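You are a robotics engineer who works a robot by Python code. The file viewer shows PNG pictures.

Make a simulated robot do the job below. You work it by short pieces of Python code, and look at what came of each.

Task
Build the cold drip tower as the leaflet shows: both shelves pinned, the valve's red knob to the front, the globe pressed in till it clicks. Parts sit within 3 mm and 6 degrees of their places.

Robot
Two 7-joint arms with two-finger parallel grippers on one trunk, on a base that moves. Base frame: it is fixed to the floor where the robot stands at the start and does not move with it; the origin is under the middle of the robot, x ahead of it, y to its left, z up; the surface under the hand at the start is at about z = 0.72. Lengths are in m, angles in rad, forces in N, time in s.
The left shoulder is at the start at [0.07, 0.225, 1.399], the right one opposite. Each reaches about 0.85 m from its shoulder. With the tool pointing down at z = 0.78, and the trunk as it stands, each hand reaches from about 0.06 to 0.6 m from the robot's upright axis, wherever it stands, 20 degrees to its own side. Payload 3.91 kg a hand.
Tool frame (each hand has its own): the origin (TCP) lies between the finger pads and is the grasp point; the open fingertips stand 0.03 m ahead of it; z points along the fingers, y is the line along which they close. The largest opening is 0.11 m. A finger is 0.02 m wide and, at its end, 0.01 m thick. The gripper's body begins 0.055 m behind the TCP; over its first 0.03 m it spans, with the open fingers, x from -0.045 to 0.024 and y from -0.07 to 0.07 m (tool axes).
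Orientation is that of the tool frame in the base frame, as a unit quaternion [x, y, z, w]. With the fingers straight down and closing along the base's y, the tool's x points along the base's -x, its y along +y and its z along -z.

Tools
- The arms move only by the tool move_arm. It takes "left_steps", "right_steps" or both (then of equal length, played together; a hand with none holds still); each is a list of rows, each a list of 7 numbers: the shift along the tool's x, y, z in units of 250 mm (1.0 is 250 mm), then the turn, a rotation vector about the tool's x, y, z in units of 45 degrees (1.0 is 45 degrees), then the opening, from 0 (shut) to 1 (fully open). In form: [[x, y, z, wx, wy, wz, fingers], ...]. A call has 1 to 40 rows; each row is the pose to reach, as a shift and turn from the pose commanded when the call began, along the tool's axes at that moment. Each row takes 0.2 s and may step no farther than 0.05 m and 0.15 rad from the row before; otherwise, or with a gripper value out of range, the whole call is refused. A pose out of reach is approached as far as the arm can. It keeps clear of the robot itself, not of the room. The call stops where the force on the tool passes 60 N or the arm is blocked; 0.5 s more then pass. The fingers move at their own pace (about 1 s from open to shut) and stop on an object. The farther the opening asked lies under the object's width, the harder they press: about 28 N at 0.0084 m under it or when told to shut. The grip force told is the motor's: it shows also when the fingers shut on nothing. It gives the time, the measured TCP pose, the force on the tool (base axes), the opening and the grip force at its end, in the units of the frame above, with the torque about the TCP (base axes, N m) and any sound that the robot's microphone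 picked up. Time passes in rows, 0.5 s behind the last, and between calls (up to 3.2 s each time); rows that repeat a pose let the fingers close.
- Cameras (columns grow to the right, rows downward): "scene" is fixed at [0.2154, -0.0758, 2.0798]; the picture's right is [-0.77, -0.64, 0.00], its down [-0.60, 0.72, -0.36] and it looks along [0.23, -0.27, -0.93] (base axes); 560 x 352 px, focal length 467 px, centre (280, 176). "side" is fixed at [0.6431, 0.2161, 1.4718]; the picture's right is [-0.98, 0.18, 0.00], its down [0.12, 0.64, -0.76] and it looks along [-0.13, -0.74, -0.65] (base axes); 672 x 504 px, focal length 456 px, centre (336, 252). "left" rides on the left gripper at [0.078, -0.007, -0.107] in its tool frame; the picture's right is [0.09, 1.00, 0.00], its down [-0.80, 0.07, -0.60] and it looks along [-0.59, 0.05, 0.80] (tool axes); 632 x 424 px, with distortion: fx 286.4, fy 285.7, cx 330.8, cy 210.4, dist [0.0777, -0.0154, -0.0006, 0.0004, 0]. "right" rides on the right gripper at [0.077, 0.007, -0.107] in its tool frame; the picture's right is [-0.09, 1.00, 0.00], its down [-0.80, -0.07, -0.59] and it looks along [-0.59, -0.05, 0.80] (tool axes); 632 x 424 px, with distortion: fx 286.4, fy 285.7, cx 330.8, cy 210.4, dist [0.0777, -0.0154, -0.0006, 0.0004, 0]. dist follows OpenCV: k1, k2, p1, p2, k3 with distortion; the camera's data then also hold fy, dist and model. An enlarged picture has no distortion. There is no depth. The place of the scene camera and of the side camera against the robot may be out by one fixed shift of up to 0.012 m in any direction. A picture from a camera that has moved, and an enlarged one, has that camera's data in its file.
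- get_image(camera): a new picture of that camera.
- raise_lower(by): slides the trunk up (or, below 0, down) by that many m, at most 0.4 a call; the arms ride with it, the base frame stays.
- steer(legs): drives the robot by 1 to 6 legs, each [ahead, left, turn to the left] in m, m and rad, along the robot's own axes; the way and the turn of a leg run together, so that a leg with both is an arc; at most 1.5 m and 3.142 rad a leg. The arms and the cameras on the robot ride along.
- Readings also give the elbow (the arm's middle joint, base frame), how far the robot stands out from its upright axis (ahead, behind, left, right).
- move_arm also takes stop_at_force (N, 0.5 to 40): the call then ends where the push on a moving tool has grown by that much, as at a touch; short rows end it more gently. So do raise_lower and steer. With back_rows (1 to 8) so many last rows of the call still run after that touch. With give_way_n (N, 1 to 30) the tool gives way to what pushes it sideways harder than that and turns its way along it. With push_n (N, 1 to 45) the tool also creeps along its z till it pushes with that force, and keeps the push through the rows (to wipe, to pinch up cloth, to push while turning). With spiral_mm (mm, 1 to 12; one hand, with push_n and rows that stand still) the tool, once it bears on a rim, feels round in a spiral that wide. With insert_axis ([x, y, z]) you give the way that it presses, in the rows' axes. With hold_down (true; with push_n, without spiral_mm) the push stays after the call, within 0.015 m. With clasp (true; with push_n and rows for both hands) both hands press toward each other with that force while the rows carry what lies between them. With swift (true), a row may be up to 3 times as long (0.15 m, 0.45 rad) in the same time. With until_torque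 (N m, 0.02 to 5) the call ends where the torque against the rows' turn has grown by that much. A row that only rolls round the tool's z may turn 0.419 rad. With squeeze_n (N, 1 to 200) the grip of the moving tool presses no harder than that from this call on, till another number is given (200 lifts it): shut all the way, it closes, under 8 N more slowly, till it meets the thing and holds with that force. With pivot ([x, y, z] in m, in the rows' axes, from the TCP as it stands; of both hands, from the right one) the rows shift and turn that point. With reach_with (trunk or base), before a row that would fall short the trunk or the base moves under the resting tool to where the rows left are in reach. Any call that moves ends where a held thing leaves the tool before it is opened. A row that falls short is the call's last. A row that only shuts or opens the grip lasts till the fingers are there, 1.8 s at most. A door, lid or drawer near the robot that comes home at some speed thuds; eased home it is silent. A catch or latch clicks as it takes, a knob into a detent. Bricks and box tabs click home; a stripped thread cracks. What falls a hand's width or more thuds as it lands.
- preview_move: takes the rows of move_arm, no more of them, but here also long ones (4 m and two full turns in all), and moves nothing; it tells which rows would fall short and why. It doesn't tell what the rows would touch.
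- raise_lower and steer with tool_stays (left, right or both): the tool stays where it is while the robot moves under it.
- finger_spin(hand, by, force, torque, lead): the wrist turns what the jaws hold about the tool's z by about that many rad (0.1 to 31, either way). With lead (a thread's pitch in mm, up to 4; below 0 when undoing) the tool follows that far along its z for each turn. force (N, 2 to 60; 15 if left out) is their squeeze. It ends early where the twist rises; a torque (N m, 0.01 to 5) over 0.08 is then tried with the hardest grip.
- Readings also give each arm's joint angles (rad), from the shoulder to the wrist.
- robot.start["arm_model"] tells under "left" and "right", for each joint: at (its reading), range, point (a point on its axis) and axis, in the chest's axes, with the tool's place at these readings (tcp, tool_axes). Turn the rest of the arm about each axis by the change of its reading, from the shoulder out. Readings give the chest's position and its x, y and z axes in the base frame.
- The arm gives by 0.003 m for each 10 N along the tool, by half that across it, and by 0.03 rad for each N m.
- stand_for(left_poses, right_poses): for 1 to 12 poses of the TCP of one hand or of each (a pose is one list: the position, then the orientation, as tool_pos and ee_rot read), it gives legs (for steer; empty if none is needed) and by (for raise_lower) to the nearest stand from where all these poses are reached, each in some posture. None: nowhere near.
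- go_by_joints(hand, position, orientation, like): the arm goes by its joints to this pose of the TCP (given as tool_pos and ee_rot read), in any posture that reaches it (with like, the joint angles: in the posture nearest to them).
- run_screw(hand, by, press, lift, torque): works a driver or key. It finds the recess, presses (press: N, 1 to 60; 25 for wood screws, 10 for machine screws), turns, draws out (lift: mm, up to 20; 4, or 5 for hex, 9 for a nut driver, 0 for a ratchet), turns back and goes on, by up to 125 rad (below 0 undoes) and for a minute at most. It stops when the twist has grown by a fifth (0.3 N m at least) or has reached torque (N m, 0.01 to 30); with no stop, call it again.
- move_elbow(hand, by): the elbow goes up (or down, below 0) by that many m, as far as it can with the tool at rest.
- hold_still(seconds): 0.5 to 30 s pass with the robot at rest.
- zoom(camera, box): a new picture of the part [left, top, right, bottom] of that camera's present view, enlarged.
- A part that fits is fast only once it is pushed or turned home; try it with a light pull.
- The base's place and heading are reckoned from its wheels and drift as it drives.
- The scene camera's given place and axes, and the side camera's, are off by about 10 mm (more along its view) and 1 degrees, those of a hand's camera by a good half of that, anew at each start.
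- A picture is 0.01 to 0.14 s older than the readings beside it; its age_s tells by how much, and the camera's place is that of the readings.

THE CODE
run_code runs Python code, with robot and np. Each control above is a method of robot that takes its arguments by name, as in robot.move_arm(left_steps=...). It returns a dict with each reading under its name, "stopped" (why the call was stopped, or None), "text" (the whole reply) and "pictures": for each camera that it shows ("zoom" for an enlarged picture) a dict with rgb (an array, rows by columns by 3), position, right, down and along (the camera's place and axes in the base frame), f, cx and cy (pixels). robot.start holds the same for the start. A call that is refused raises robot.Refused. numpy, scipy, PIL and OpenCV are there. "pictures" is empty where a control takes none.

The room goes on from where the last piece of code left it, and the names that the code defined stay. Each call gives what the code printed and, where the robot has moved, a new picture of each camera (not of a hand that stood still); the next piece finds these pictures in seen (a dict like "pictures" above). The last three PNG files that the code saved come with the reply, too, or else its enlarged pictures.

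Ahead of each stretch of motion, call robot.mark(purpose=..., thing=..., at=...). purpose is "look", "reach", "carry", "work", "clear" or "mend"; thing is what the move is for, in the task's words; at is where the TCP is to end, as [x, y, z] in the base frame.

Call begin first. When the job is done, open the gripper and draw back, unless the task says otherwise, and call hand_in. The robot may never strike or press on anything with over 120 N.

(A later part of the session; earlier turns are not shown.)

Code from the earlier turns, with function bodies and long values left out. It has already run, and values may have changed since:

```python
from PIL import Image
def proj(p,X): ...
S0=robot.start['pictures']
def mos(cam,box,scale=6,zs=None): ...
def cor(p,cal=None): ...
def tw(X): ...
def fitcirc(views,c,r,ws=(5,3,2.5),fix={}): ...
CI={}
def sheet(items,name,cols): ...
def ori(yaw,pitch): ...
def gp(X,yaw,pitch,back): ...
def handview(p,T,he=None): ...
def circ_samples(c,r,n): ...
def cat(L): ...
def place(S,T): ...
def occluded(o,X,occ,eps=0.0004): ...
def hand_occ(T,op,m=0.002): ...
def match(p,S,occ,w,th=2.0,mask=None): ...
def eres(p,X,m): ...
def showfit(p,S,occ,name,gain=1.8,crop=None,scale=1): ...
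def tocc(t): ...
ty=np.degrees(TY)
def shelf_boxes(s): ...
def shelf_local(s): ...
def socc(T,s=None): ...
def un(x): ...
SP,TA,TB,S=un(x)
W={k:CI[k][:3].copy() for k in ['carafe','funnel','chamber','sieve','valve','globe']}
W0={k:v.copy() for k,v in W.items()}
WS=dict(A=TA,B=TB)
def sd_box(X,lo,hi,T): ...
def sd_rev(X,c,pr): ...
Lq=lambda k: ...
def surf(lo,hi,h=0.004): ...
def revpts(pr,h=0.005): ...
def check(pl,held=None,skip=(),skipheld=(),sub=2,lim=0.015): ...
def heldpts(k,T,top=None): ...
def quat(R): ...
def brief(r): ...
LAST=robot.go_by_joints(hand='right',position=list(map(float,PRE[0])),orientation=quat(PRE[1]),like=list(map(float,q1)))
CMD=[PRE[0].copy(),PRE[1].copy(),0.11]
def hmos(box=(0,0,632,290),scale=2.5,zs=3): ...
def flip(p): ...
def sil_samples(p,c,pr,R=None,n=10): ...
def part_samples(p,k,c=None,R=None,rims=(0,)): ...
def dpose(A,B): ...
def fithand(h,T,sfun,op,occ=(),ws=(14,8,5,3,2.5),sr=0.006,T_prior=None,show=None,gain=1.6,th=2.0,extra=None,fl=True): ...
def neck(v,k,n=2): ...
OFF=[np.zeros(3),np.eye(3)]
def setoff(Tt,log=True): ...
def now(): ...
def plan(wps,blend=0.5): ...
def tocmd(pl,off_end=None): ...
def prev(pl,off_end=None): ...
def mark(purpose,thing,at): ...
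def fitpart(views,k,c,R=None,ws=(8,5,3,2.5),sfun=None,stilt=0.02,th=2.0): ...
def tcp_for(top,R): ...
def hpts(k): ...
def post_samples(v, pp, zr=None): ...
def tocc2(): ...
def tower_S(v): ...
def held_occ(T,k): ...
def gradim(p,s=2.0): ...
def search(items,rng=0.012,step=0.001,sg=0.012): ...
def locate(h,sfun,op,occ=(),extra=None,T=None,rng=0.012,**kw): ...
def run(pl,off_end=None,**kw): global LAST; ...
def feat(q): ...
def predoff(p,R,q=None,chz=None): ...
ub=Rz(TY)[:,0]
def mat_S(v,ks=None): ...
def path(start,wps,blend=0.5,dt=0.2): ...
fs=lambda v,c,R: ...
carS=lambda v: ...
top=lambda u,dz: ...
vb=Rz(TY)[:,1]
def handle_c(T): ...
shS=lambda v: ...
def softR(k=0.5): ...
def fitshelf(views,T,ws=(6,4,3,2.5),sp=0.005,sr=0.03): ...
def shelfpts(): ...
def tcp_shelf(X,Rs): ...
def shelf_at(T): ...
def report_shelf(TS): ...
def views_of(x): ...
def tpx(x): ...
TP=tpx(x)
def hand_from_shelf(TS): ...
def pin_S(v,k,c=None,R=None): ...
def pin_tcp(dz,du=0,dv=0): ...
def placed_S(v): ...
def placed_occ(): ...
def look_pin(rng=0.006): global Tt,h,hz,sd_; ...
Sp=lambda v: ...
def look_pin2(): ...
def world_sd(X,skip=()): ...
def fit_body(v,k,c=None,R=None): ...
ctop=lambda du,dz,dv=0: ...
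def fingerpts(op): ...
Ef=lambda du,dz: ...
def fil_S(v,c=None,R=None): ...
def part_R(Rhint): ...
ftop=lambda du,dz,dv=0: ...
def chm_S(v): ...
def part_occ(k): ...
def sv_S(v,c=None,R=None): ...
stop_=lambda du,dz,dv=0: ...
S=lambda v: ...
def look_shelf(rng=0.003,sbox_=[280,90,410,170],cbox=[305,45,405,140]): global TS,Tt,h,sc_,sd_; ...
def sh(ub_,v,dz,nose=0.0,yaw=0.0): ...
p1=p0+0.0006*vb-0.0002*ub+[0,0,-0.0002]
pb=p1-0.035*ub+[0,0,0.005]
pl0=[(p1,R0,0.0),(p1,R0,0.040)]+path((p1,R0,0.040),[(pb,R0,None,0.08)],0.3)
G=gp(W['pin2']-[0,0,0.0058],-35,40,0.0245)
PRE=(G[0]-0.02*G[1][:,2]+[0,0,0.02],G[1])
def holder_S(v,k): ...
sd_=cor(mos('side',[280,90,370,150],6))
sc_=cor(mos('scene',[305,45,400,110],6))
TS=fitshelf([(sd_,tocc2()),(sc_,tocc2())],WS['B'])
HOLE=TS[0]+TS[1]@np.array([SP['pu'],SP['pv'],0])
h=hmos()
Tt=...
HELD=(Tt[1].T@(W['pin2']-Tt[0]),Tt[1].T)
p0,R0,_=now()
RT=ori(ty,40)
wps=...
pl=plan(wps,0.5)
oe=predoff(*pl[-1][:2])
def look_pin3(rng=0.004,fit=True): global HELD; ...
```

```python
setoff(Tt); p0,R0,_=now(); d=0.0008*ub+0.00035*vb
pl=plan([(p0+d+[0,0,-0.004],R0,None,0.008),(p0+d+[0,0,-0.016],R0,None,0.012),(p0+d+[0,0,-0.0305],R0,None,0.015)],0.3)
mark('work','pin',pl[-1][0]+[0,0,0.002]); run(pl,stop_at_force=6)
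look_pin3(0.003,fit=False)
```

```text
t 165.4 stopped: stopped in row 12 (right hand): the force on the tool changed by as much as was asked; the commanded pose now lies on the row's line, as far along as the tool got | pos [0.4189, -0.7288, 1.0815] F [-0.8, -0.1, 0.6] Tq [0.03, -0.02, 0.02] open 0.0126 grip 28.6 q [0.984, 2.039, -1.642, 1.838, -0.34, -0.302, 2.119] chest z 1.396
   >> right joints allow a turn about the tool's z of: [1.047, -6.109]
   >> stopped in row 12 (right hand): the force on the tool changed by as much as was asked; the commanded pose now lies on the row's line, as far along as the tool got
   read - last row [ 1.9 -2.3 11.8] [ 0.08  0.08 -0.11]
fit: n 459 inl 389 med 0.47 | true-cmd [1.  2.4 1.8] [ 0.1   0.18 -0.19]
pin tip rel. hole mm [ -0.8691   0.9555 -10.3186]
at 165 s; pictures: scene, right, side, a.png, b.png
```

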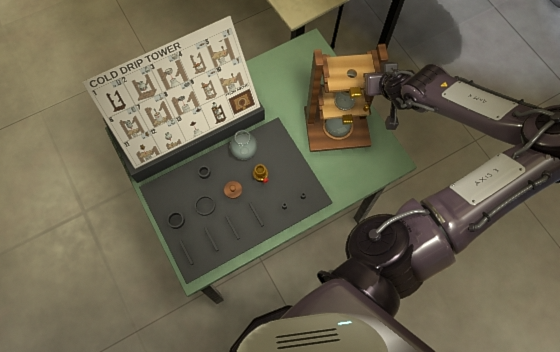

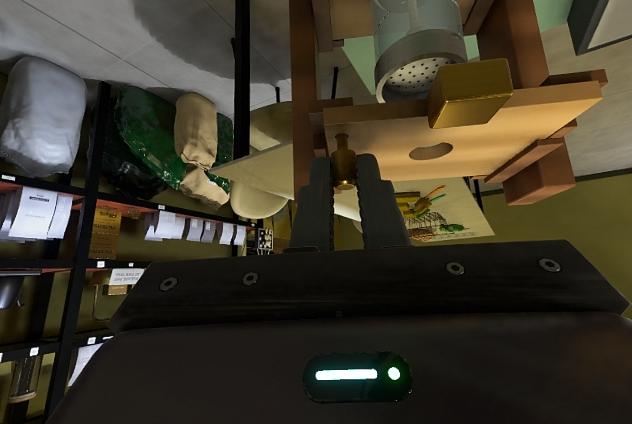

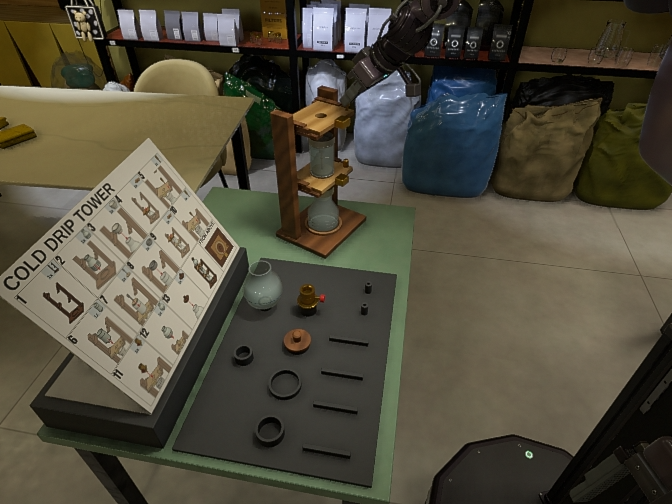

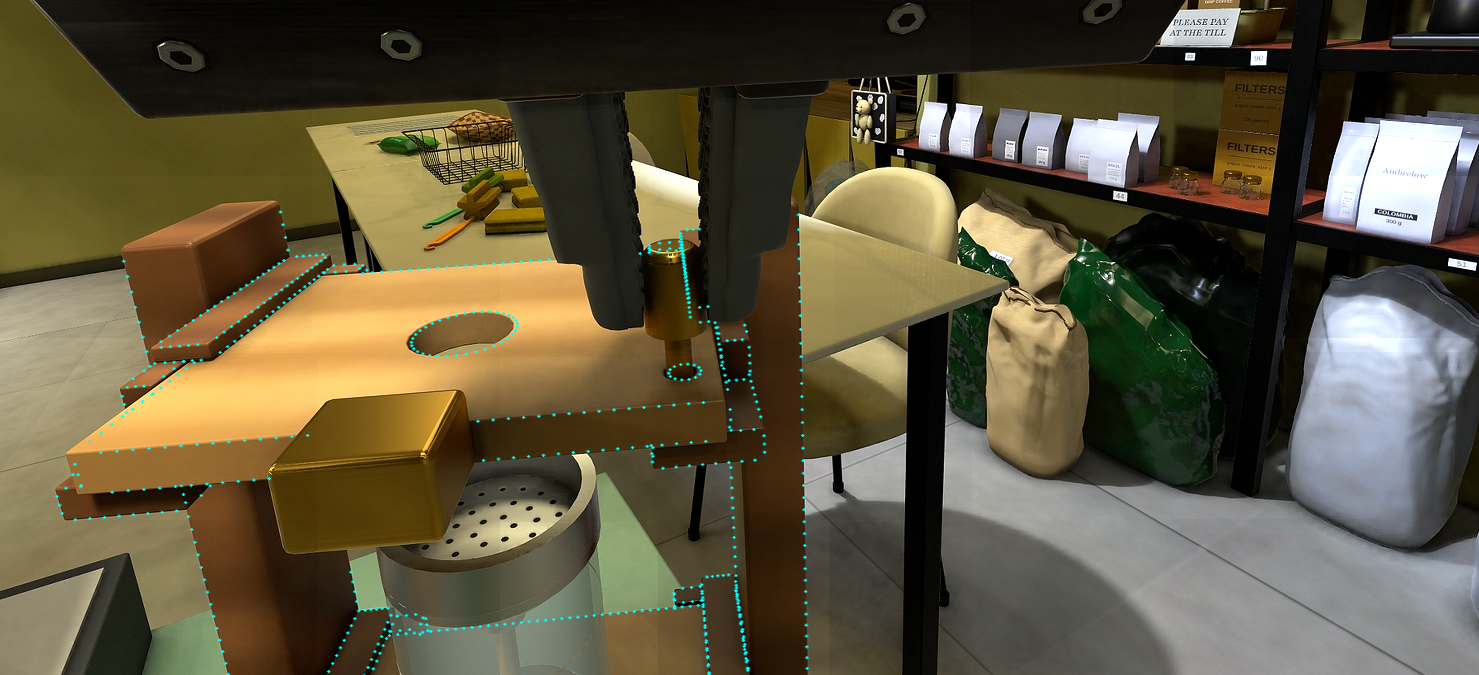

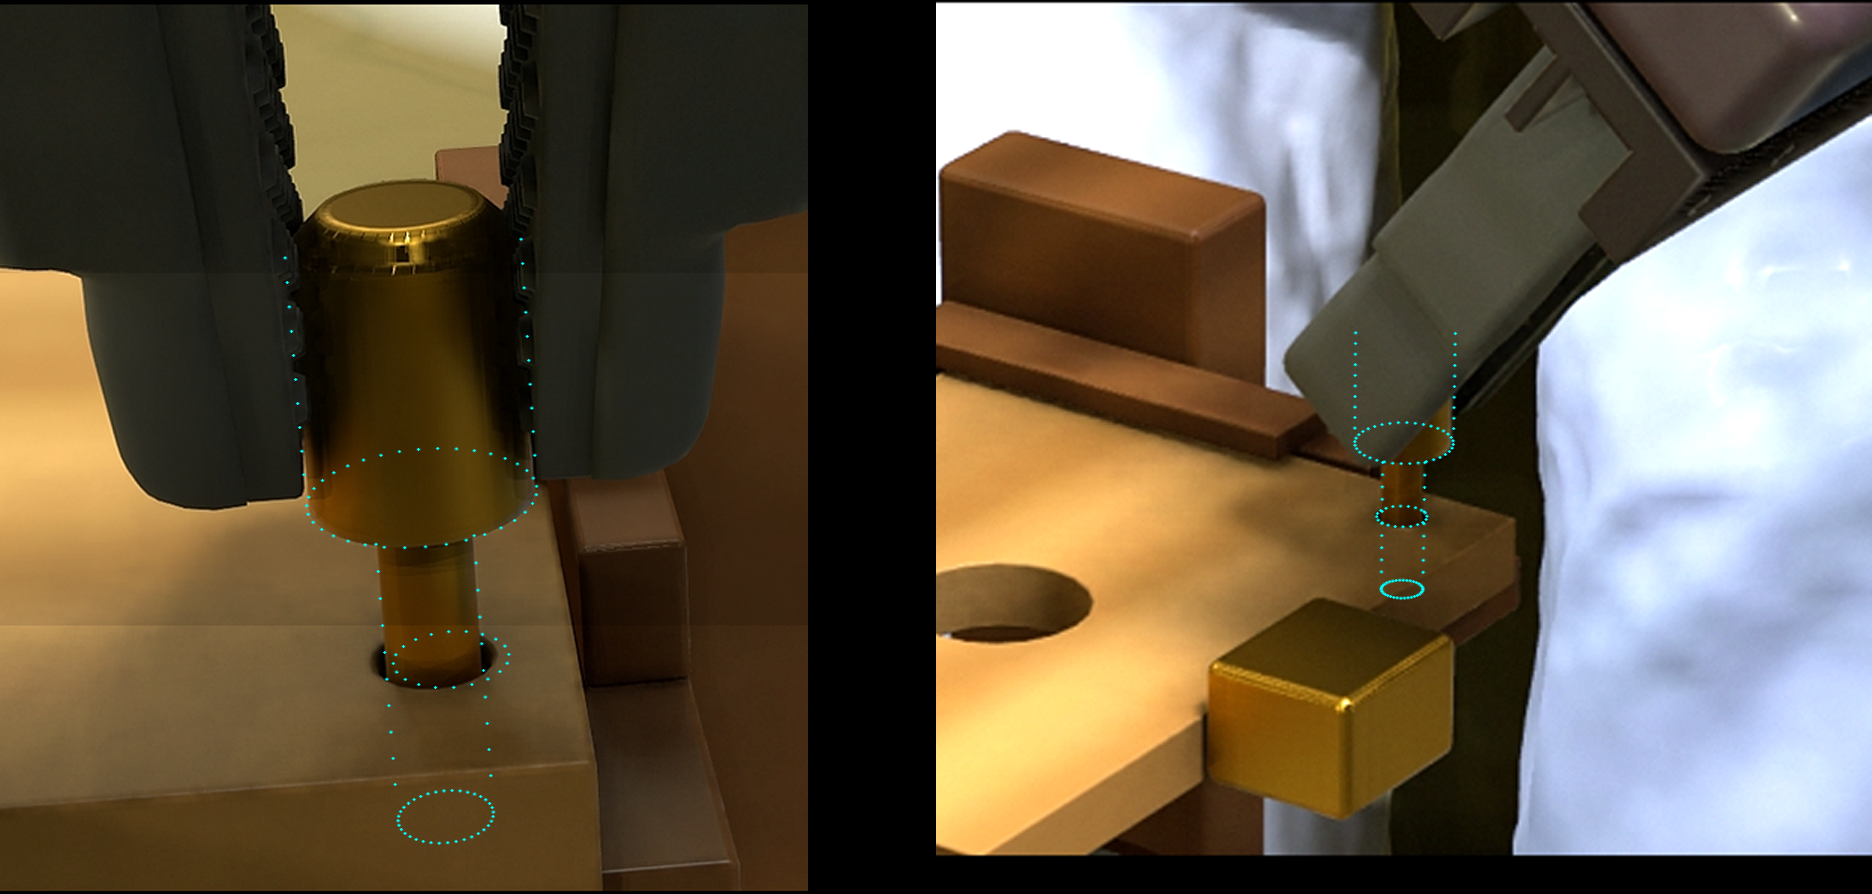

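```python
import inspect
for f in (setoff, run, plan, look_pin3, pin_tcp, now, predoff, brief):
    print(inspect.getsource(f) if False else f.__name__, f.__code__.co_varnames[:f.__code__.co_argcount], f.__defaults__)
print(CMD, OFF)
print(Tt)
print(now())
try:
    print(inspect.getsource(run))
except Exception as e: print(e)
```

```text
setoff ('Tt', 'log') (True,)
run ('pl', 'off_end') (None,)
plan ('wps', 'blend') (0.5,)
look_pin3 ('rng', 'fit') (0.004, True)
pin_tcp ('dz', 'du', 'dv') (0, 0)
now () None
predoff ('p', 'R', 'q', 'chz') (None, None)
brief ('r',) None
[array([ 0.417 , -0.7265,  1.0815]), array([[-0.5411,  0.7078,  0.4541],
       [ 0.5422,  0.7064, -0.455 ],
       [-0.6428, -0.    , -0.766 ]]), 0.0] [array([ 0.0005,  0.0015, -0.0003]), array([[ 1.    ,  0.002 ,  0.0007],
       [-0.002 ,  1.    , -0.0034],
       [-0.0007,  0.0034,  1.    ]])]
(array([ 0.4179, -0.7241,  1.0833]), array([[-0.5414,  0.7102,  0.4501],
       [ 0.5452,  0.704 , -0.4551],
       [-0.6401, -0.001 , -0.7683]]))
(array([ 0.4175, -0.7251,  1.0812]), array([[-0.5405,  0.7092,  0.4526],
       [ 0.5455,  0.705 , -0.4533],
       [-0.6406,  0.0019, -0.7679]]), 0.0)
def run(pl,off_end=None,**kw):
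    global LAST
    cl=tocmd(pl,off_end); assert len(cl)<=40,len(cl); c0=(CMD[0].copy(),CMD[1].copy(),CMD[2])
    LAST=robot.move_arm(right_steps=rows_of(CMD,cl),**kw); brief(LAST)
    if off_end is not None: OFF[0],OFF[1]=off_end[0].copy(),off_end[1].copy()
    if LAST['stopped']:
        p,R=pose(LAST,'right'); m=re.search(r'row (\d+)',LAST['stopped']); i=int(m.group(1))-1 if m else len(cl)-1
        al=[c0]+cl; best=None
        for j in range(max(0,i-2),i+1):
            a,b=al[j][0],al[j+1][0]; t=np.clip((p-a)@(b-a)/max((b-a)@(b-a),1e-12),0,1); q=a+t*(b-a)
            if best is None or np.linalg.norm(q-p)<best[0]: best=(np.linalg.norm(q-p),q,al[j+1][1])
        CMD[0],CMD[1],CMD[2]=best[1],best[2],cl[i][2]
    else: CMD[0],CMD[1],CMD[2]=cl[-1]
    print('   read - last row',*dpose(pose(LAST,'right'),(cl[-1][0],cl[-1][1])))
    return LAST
at 165 s; pictures: none, as the robot has not moved
```

```python
setoff(Tt)
p,R,o=now()
p1=p+0.0005*ub-0.0006*vb
p2=p1+[0,0,-0.0135]
mark('work','pin',p2)
pl=[(p1,R,0.0)]+[(p1+(p2-p1)*s,R,0.0) for s in np.linspace(0.15,1,7)]
r=run(pl,stop_at_force=10)
look_pin3(0.003,fit=False)
```

```text
t 167.2 stopped: None | pos [0.4183, -0.7299, 1.071] F [-0.7, -0.9, 2.7] Tq [-0.04, -0.05, 0.01] open 0.0126 grip 28.0 q [0.977, 2.012, -1.676, 1.813, -0.295, -0.302, 2.115] chest z 1.3968
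   >> right joints allow a turn about the tool's z of: [1.047, -6.109]
   read - last row [ 1.4 -2.6  3. ] [ 0.02 -0.25  0.07]
fit: n 505 inl 425 med 0.48 | true-cmd [0.8 2.1 4.4] [ 0.08 -0.16 -0.11]
pin tip rel. hole mm [ -0.0108   0.2762 -21.0957]
at 167 s; pictures: scene, right, side, a.png, b.png
```

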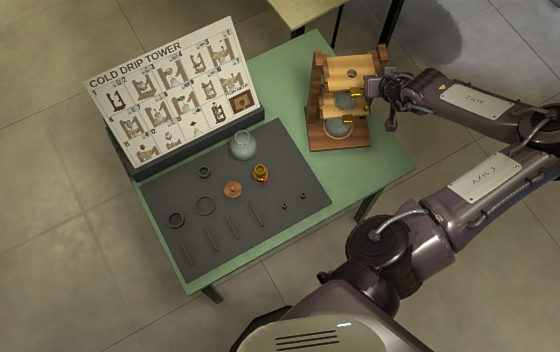

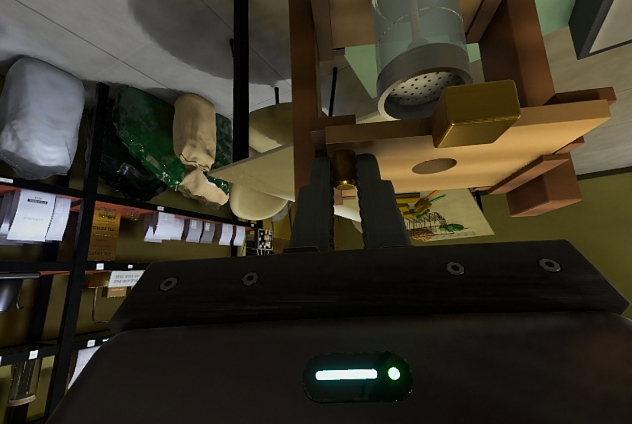

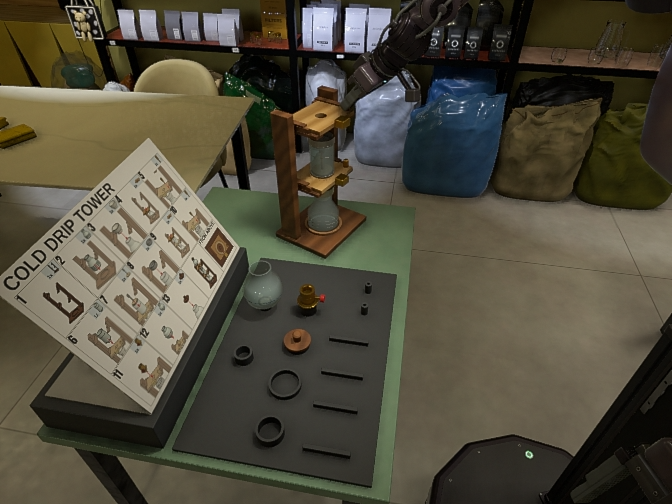

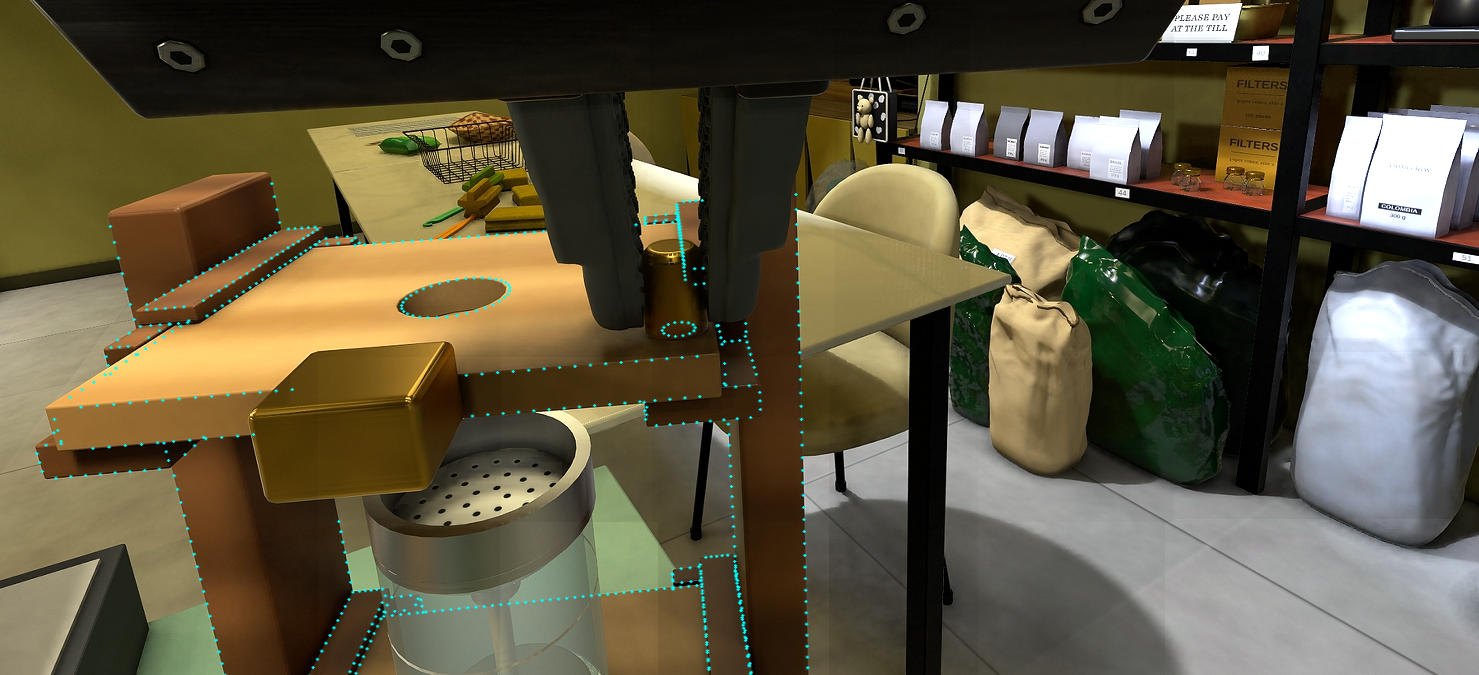

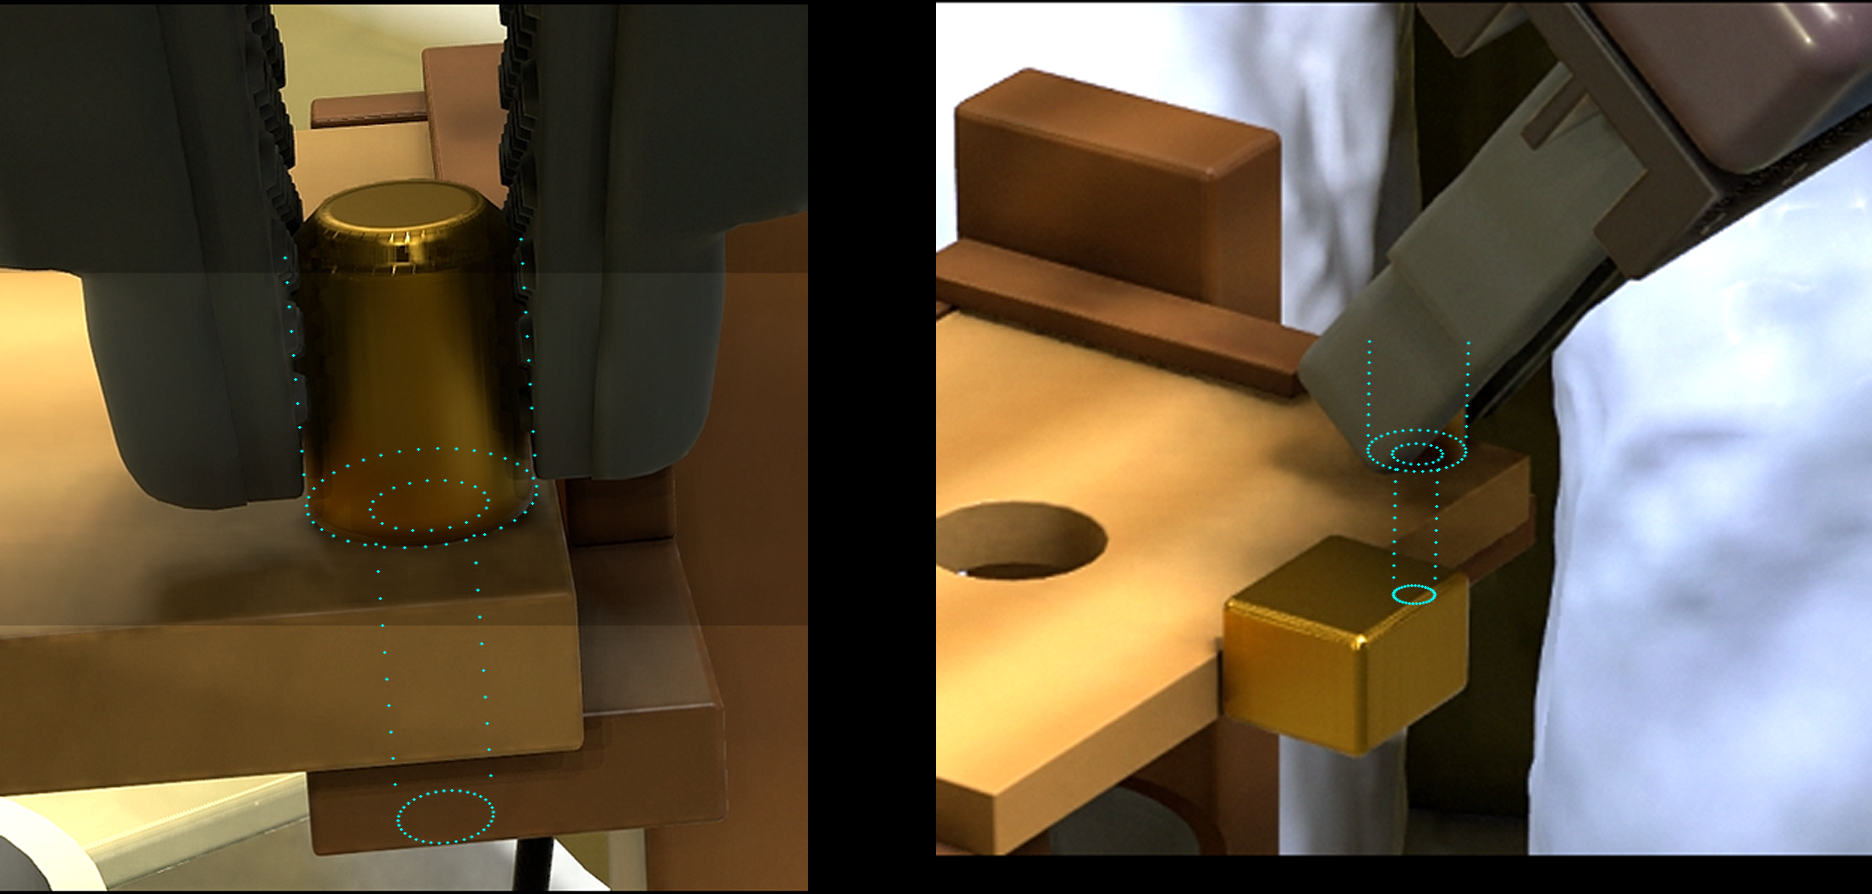

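```python
p,R,o=now()
pl=[(p+[0,0,-0.001*i],R,0.0) for i in (1,2,3)]
r=run(pl,stop_at_force=6)
look_pin3(0.003,fit=False)
```

```text
t 168.5 stopped: stopped in row 3 (right hand): the force on the tool changed by as much as was asked; the commanded pose now lies on the row's line, as far along as the tool got | pos [0.4182, -0.73, 1.071] F [0.6, 0.2, 3.0] Tq [0.02, -0.06, -0.01] open 0.0126 grip 28.1 q [0.977, 2.016, -1.679, 1.815, -0.286, -0.302, 2.114] chest z 1.3966
   >> right joints allow a turn about the tool's z of: [1.047, -6.109]
   >> stopped in row 3 (right hand): the force on the tool changed by as much as was asked; the commanded pose now lies on the row's line, as far along as the tool got
   read - last row [ 1.3 -2.7  6. ] [-0.1  -0.63 -0.06]
fit: n 491 inl 418 med 0.44 | true-cmd [0.7 2.  4.4] [ 0.02 -0.38 -0.16]
pin tip rel. hole mm [  0.2123   0.1873 -21.0452]
at 168 s; pictures: scene, side, a.png, b.png
```

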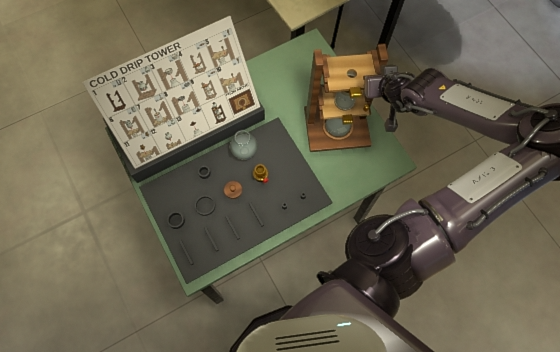

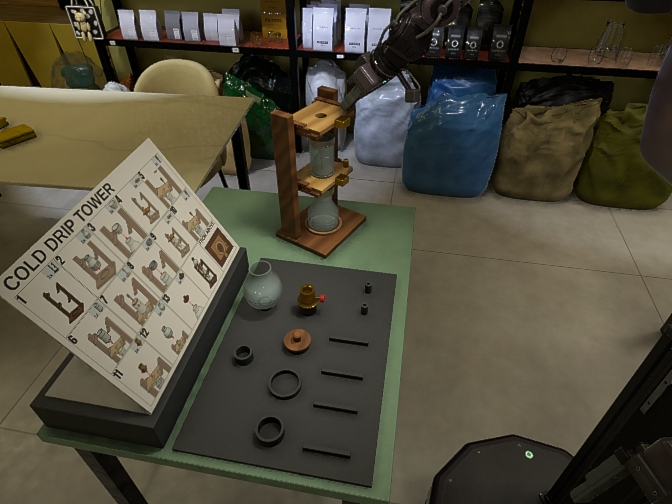

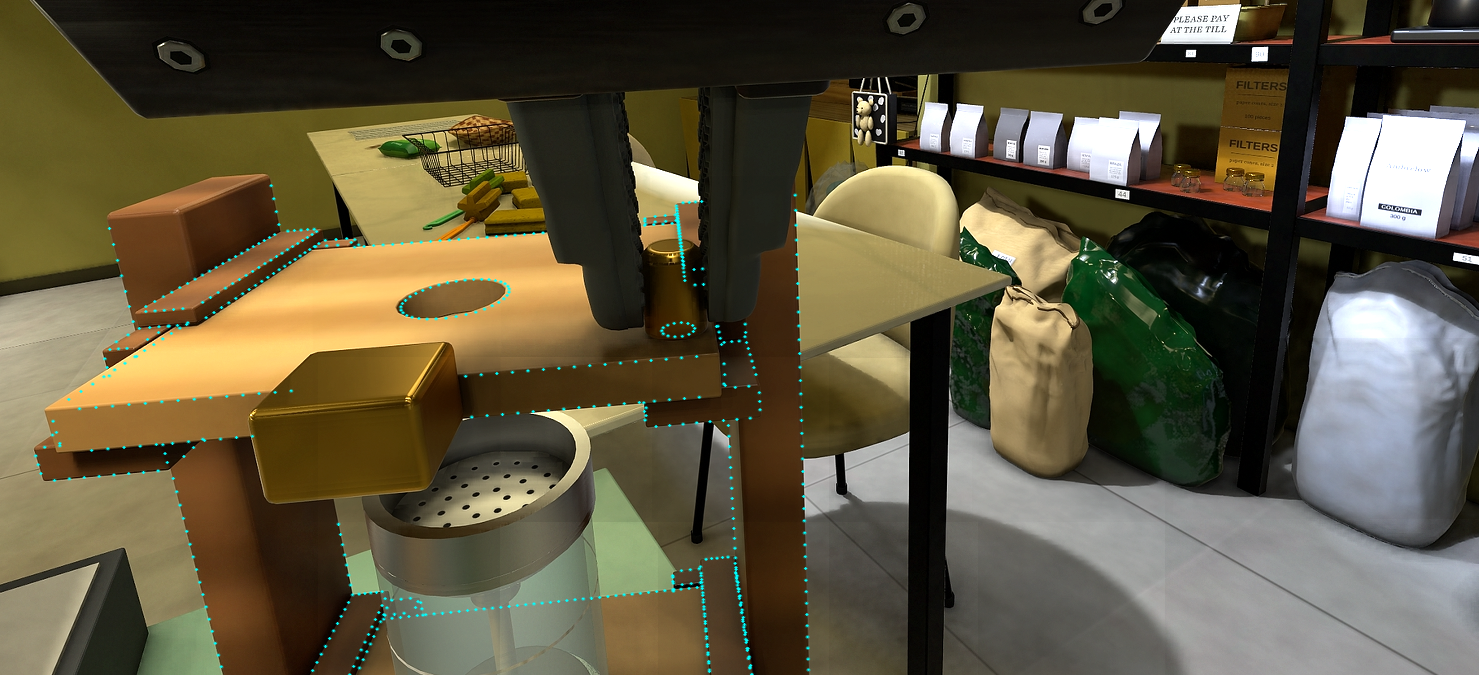

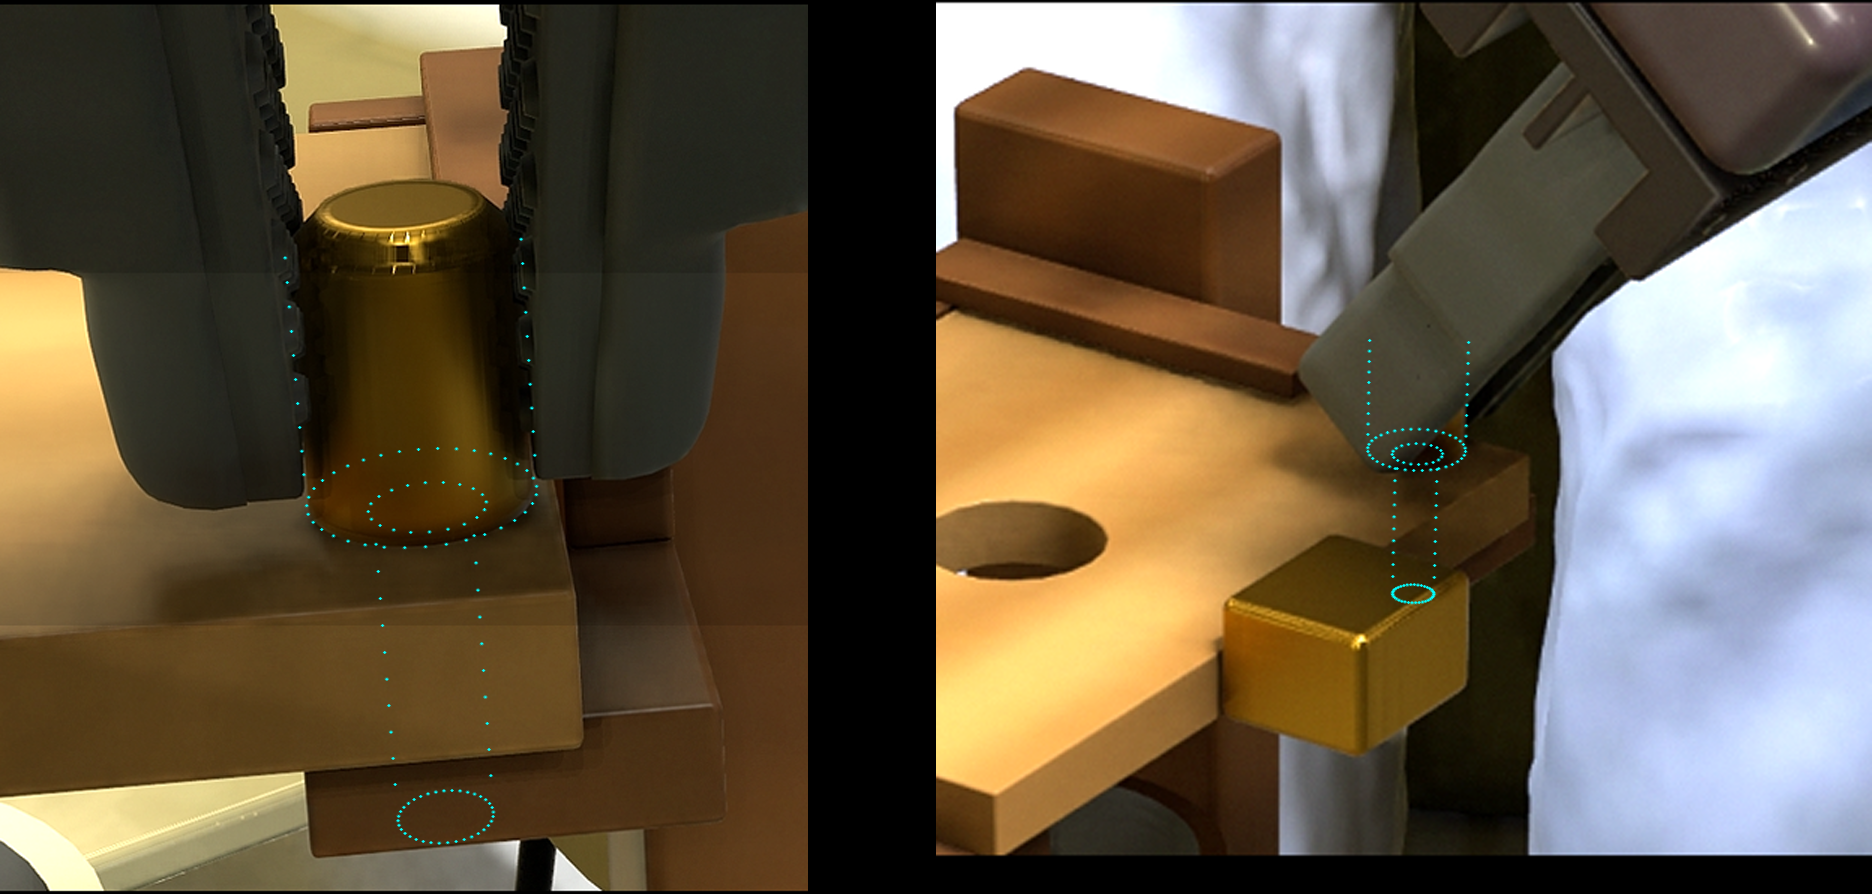

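```python
setoff(Tt,log=False)
p,R,o=now()
pe=p-0.035*ub+[0,0,0.018]
mark('clear','pin',pe)
p0=p+[0,0,0.0015]
pl=[(p0,R,0.024),(p0,R,0.024),(p0,R,0.024)]+path((p0,R,0.024),[(pe,None,None,0.12)])
check(pl,skip=['pin2'])
r=run(pl)
W['pin2']=HOLE+[0,0,0.0182]
h=hmos()
Tt=locate(h,placed_S,0.024,occ=placed_occ(),rng=0.005,show='a.png')
sd_=cor(mos('side',[280,60,380,150],6)); sc_=cor(mos('scene',[305,20,400,110],6))
v=flip(handview(h,Tt))
Sp=lambda v:part_samples(v,'pin2',rims=(0,1))
sheet([showfit(sd_,Sp(sd_),[],None,gain=1.6,scale=1.5),showfit(sc_,Sp(sc_),[],None,gain=1.6,scale=1.5)],'b.png',2)
lf=mos('scene',[80,10,270,180],6); Image.fromarray(np.clip(lf['rgb']*1.3,0,255).astype('uint8')).save('c.png')
```

```text
8 rows; finger-shelfB 4.0@0.5 | finger-tower 11.8@0.5
t 170.3 stopped: None | pos [0.3932, -0.705, 1.0892] F [-0.2, -0.6, -0.1] Tq [-0.03, 0.01, 0.0] open 0.0245 grip 0.1 q [0.967, 2.131, -1.667, 1.96, -0.305, -0.333, 2.117] chest z 1.397
   >> right joints allow a turn about the tool's z of: [1.047, -5.934]
   read - last row [ 1.  -2.5  3.2] [ 0.04  0.09 -0.01]
fit: n 658 inl 571 med 0.45 | true-cmd [0.9 1.3 3.5] [ 0.11  0.27 -0.13]
at 170 s; pictures: scene, right, side, a.png, b.png, c.png
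```

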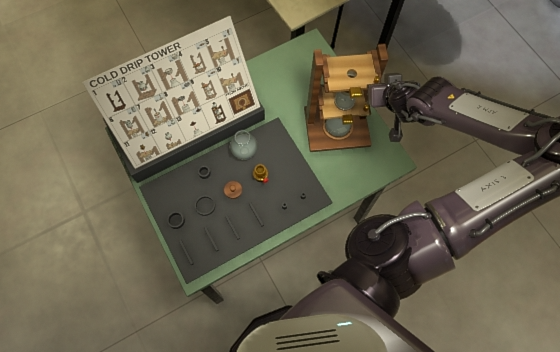

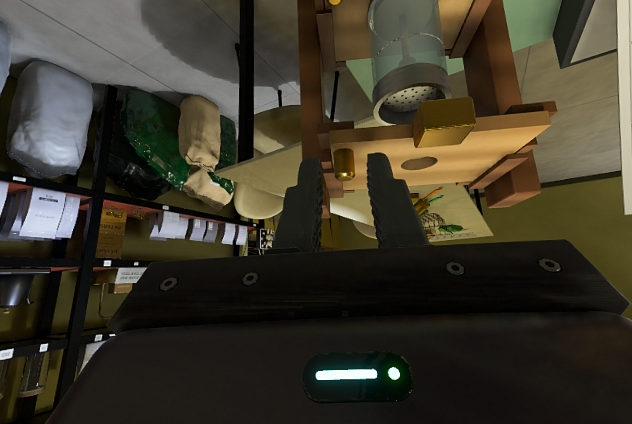

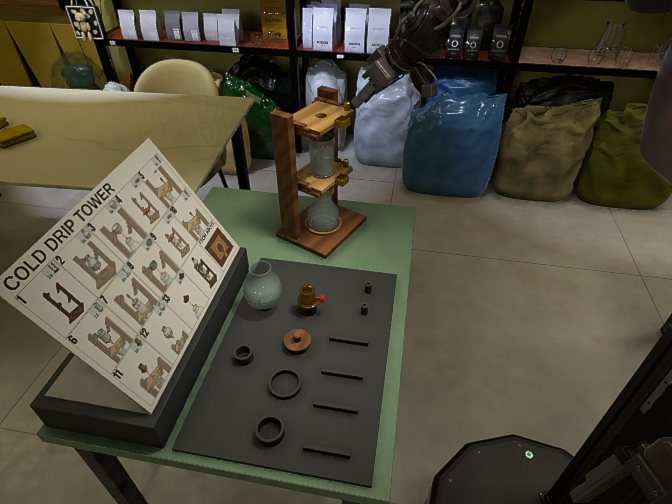

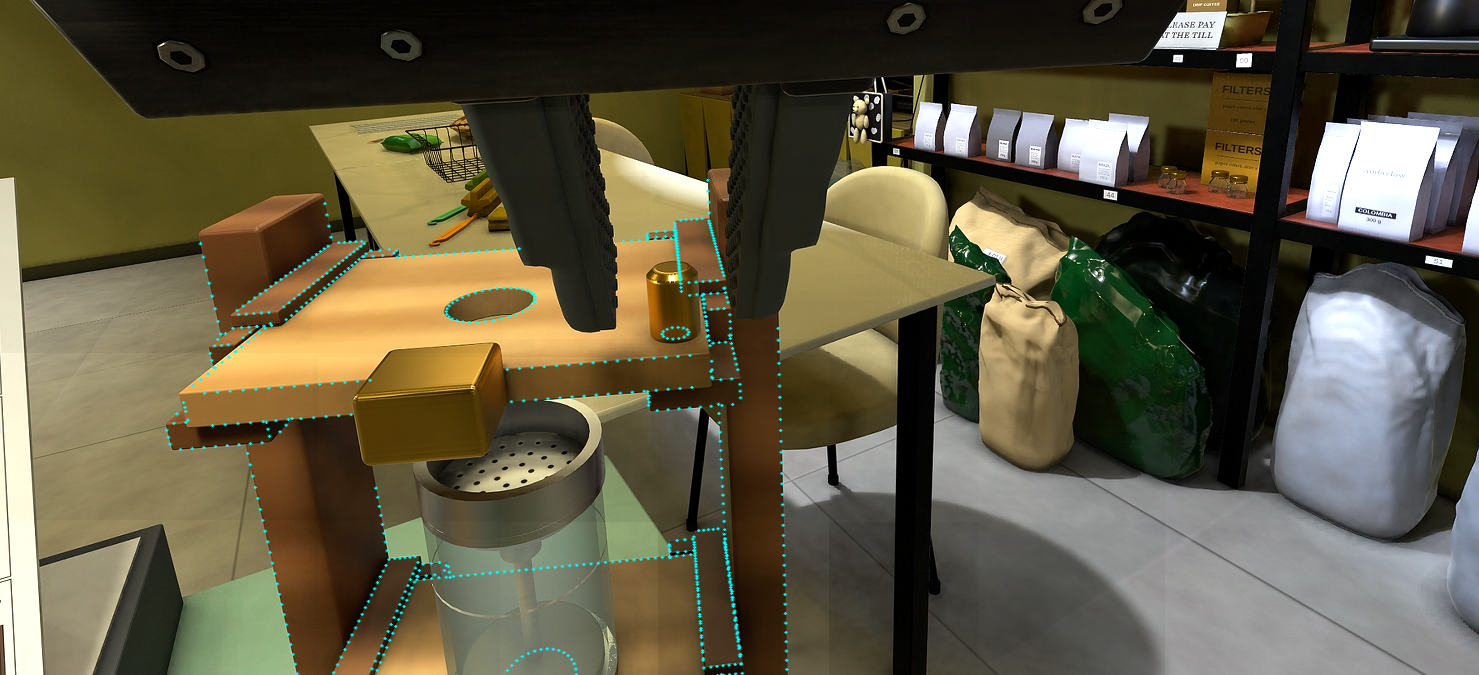

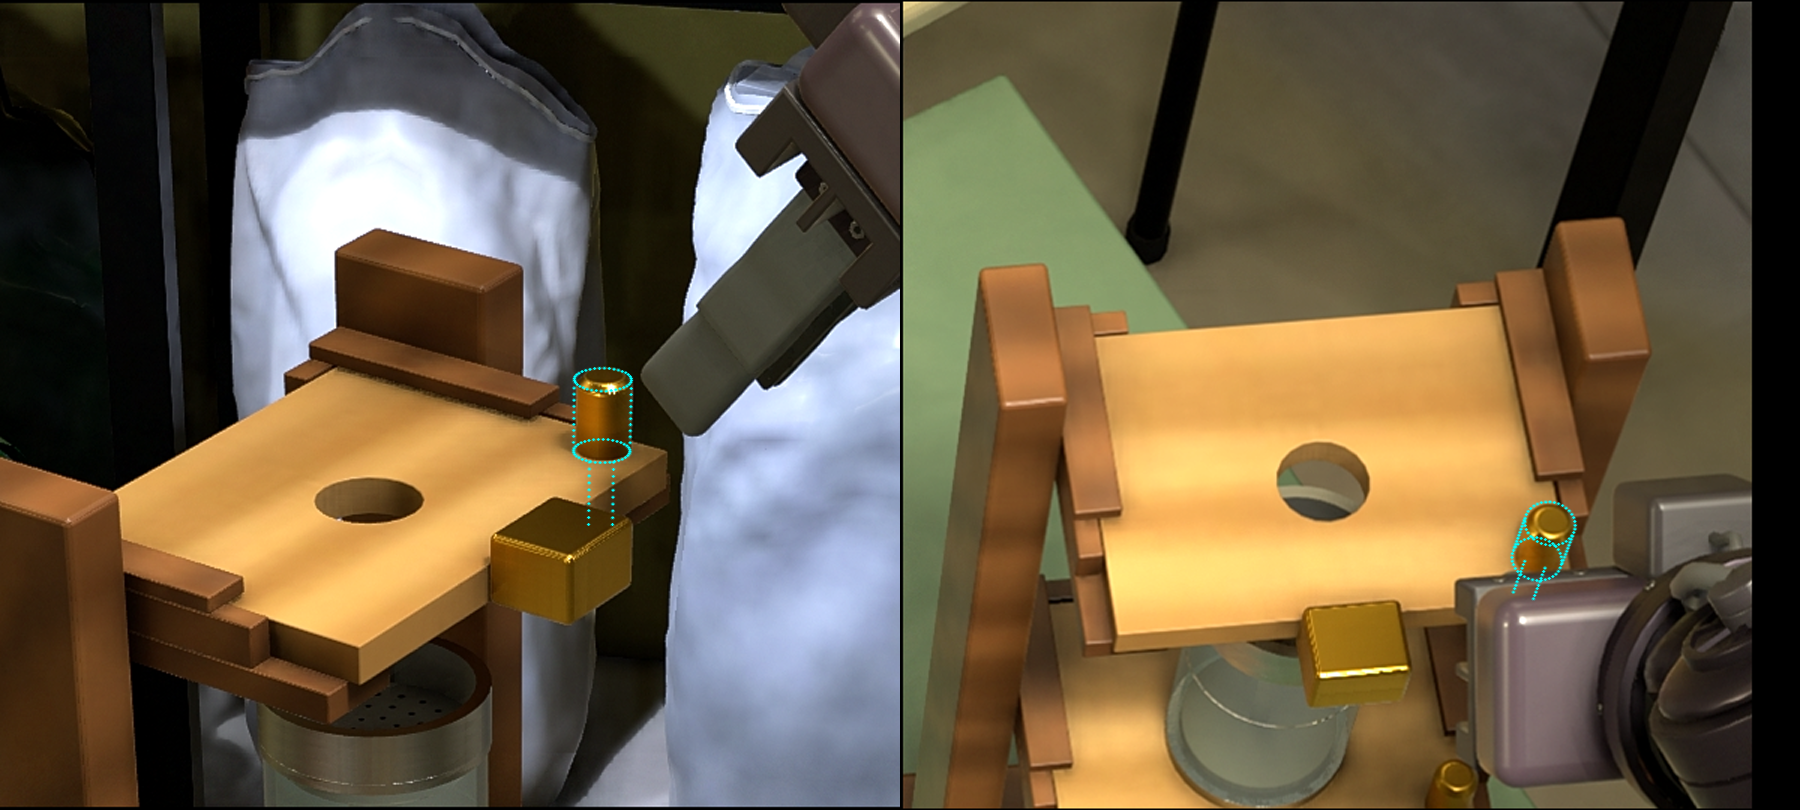

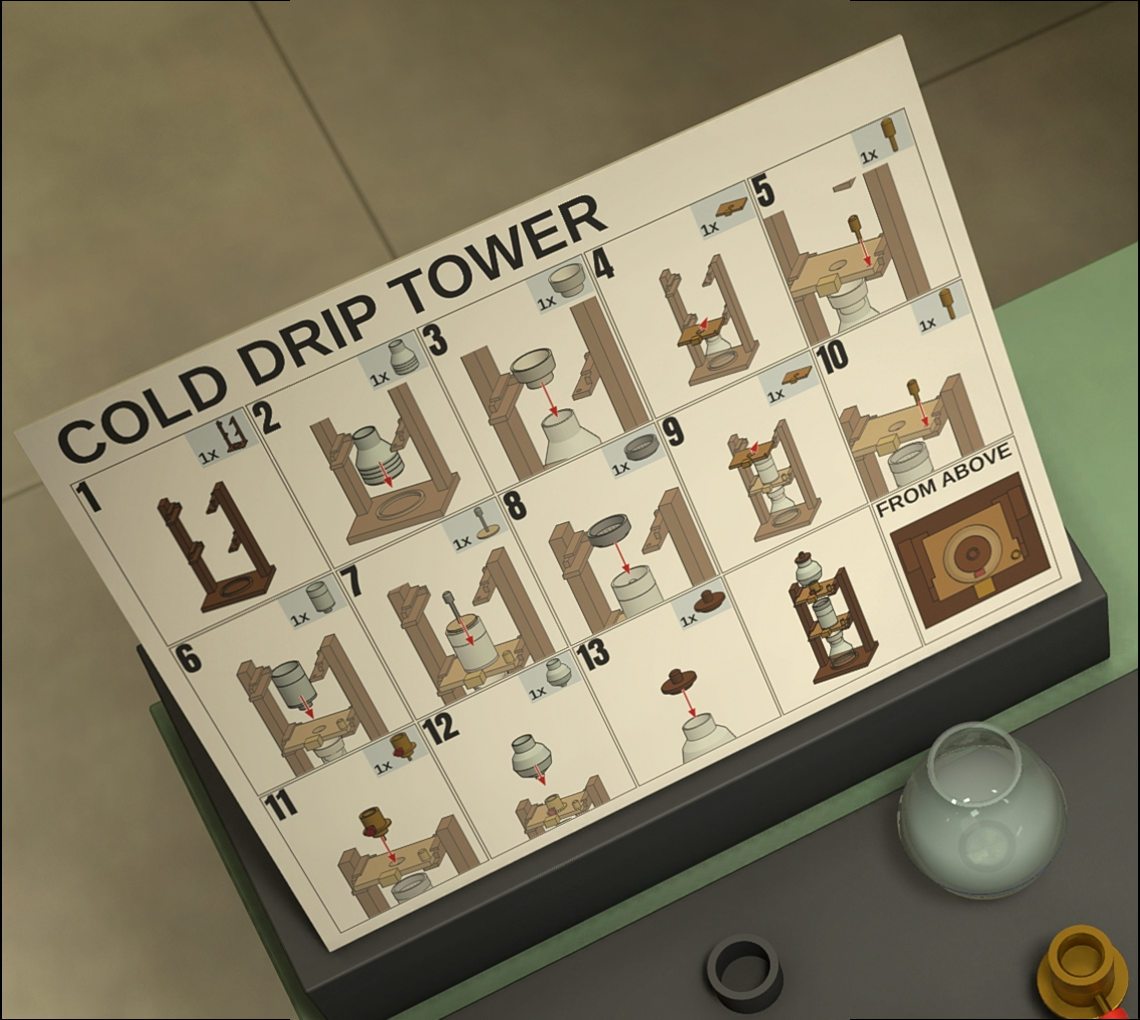

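```python
setoff(Tt)
o_=tocc2()+hand_occ(Tt,0.024)
old=WS['B']
TBn=fitshelf([(sd_,o_),(sc_,o_),(v,o_)],WS['B'],ws=(4,3,2.5,2))
report_shelf(old); report_shelf(TBn); print(tw(old[0]),tw(TBn[0]))
x,e=fitcirc([sd_,sc_,v],TBn[0],0.0132,ws=(4,3,2)); print('hole',tw(x[:3]),x[3],e)
WS['B']=TBn
def around(cam,X,hw,hh=None,s=6):
    u=proj(cor(dict(S0[cam],cam=cam)),X); hh=hh or hw
    return cor(mos(cam,[int(u[0])-hw,int(u[1])-hh,int(u[0])+hw,int(u[1])+hh],s))
sv=around('side',W['valve']-[0,0,0.03],30); cv_=around('scene',W['valve']-[0,0,0.03],22)
Sp=lambda v:part_samples(v,'valve',rims=(0,2))
sheet([showfit(sv,Sp(sv),[],None,gain=1.8,scale=2.5),showfit(cv_,Sp(cv_),[],None,gain=1.6,scale=3.4)],'a.png',2)
print(CI)
```

```text
shelf n 436 inl 419 shift mm [0.  0.4 0.2] turn deg [ 0.1  -0.1   0.11]
shelf bottom corners (u,v,z over rail): BL [95.5 64.2  0.3] BR [ 94.7 -65.7   0.8] FL [-2.7 64.8 -0.1] FR [ -3.5 -65.1   0.4] rot [-0.22 -0.2  -0.36]
shelf bottom corners (u,v,z over rail): BL [95.1 64.7  0.7] BR [ 94.5 -65.3   0.8] FL [-3.1 65.1  0.3] FR [ -3.6 -64.8   0.5] rot [-0.08 -0.2  -0.25]
[ 0.041  -0.0004  1.0406] [ 0.0407 -0.      1.0409]
hole [ 0.0408 -0.      1.0409] 0.013137410022145916 0.25088560550446837
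{'carafe': array([ 0.7304, -0.2464,  0.8339,  0.0226]), 'chamber': array([ 0.7088, -0.3376,  0.833 ,  0.0286]), 'globe': array([ 0.6589, -0.4663,  0.8457,  0.0226]), 'funnel': array([ 0.6195, -0.558 ,  0.7695,  0.0285]), 'fdisc': array([ 0.5578, -0.5201,  0.739 ,  0.0244]), 'sieve': array([ 0.4839, -0.4919,  0.7555,  0.0295]), 'valve': array([ 0.5699, -0.437 ,  0.7977,  0.0157]), 'vfl': array([ 0.5698, -0.437 ,  0.7669,  0.0227]), 'lid': array([ 0.6035, -0.3496,  0.7514,  0.0265]), 'ring': array([ 0.4894, -0.71  ,  0.7528,  0.048 ]), 'ringA': array([ 0.6374, -0.2621,  0.7457,  0.0297]), 'ringB': array([ 0.6712, -0.1747,  0.7537,  0.0236]), 'carafe_in': array([ 0.7304, -0.2464,  0.8339,  0.0197]), 'chamber_in': array([ 0.7088, -0.3376,  0.833 ,  0.0255]), 'globe_in': array([ 0.6587, -0.4663,  0.8457,  0.0199]), 'funnel_in': array([ 0.6195, -0.5582,  0.7693,  0.0255]), 'sieve_in': array([ 0.4838, -0.4919,  0.7554,  0.0255]), 'valve_in': array([ 0.5698, -0.4371,  0.7976,  0.0117])}
at 170 s; pictures: a.png
```

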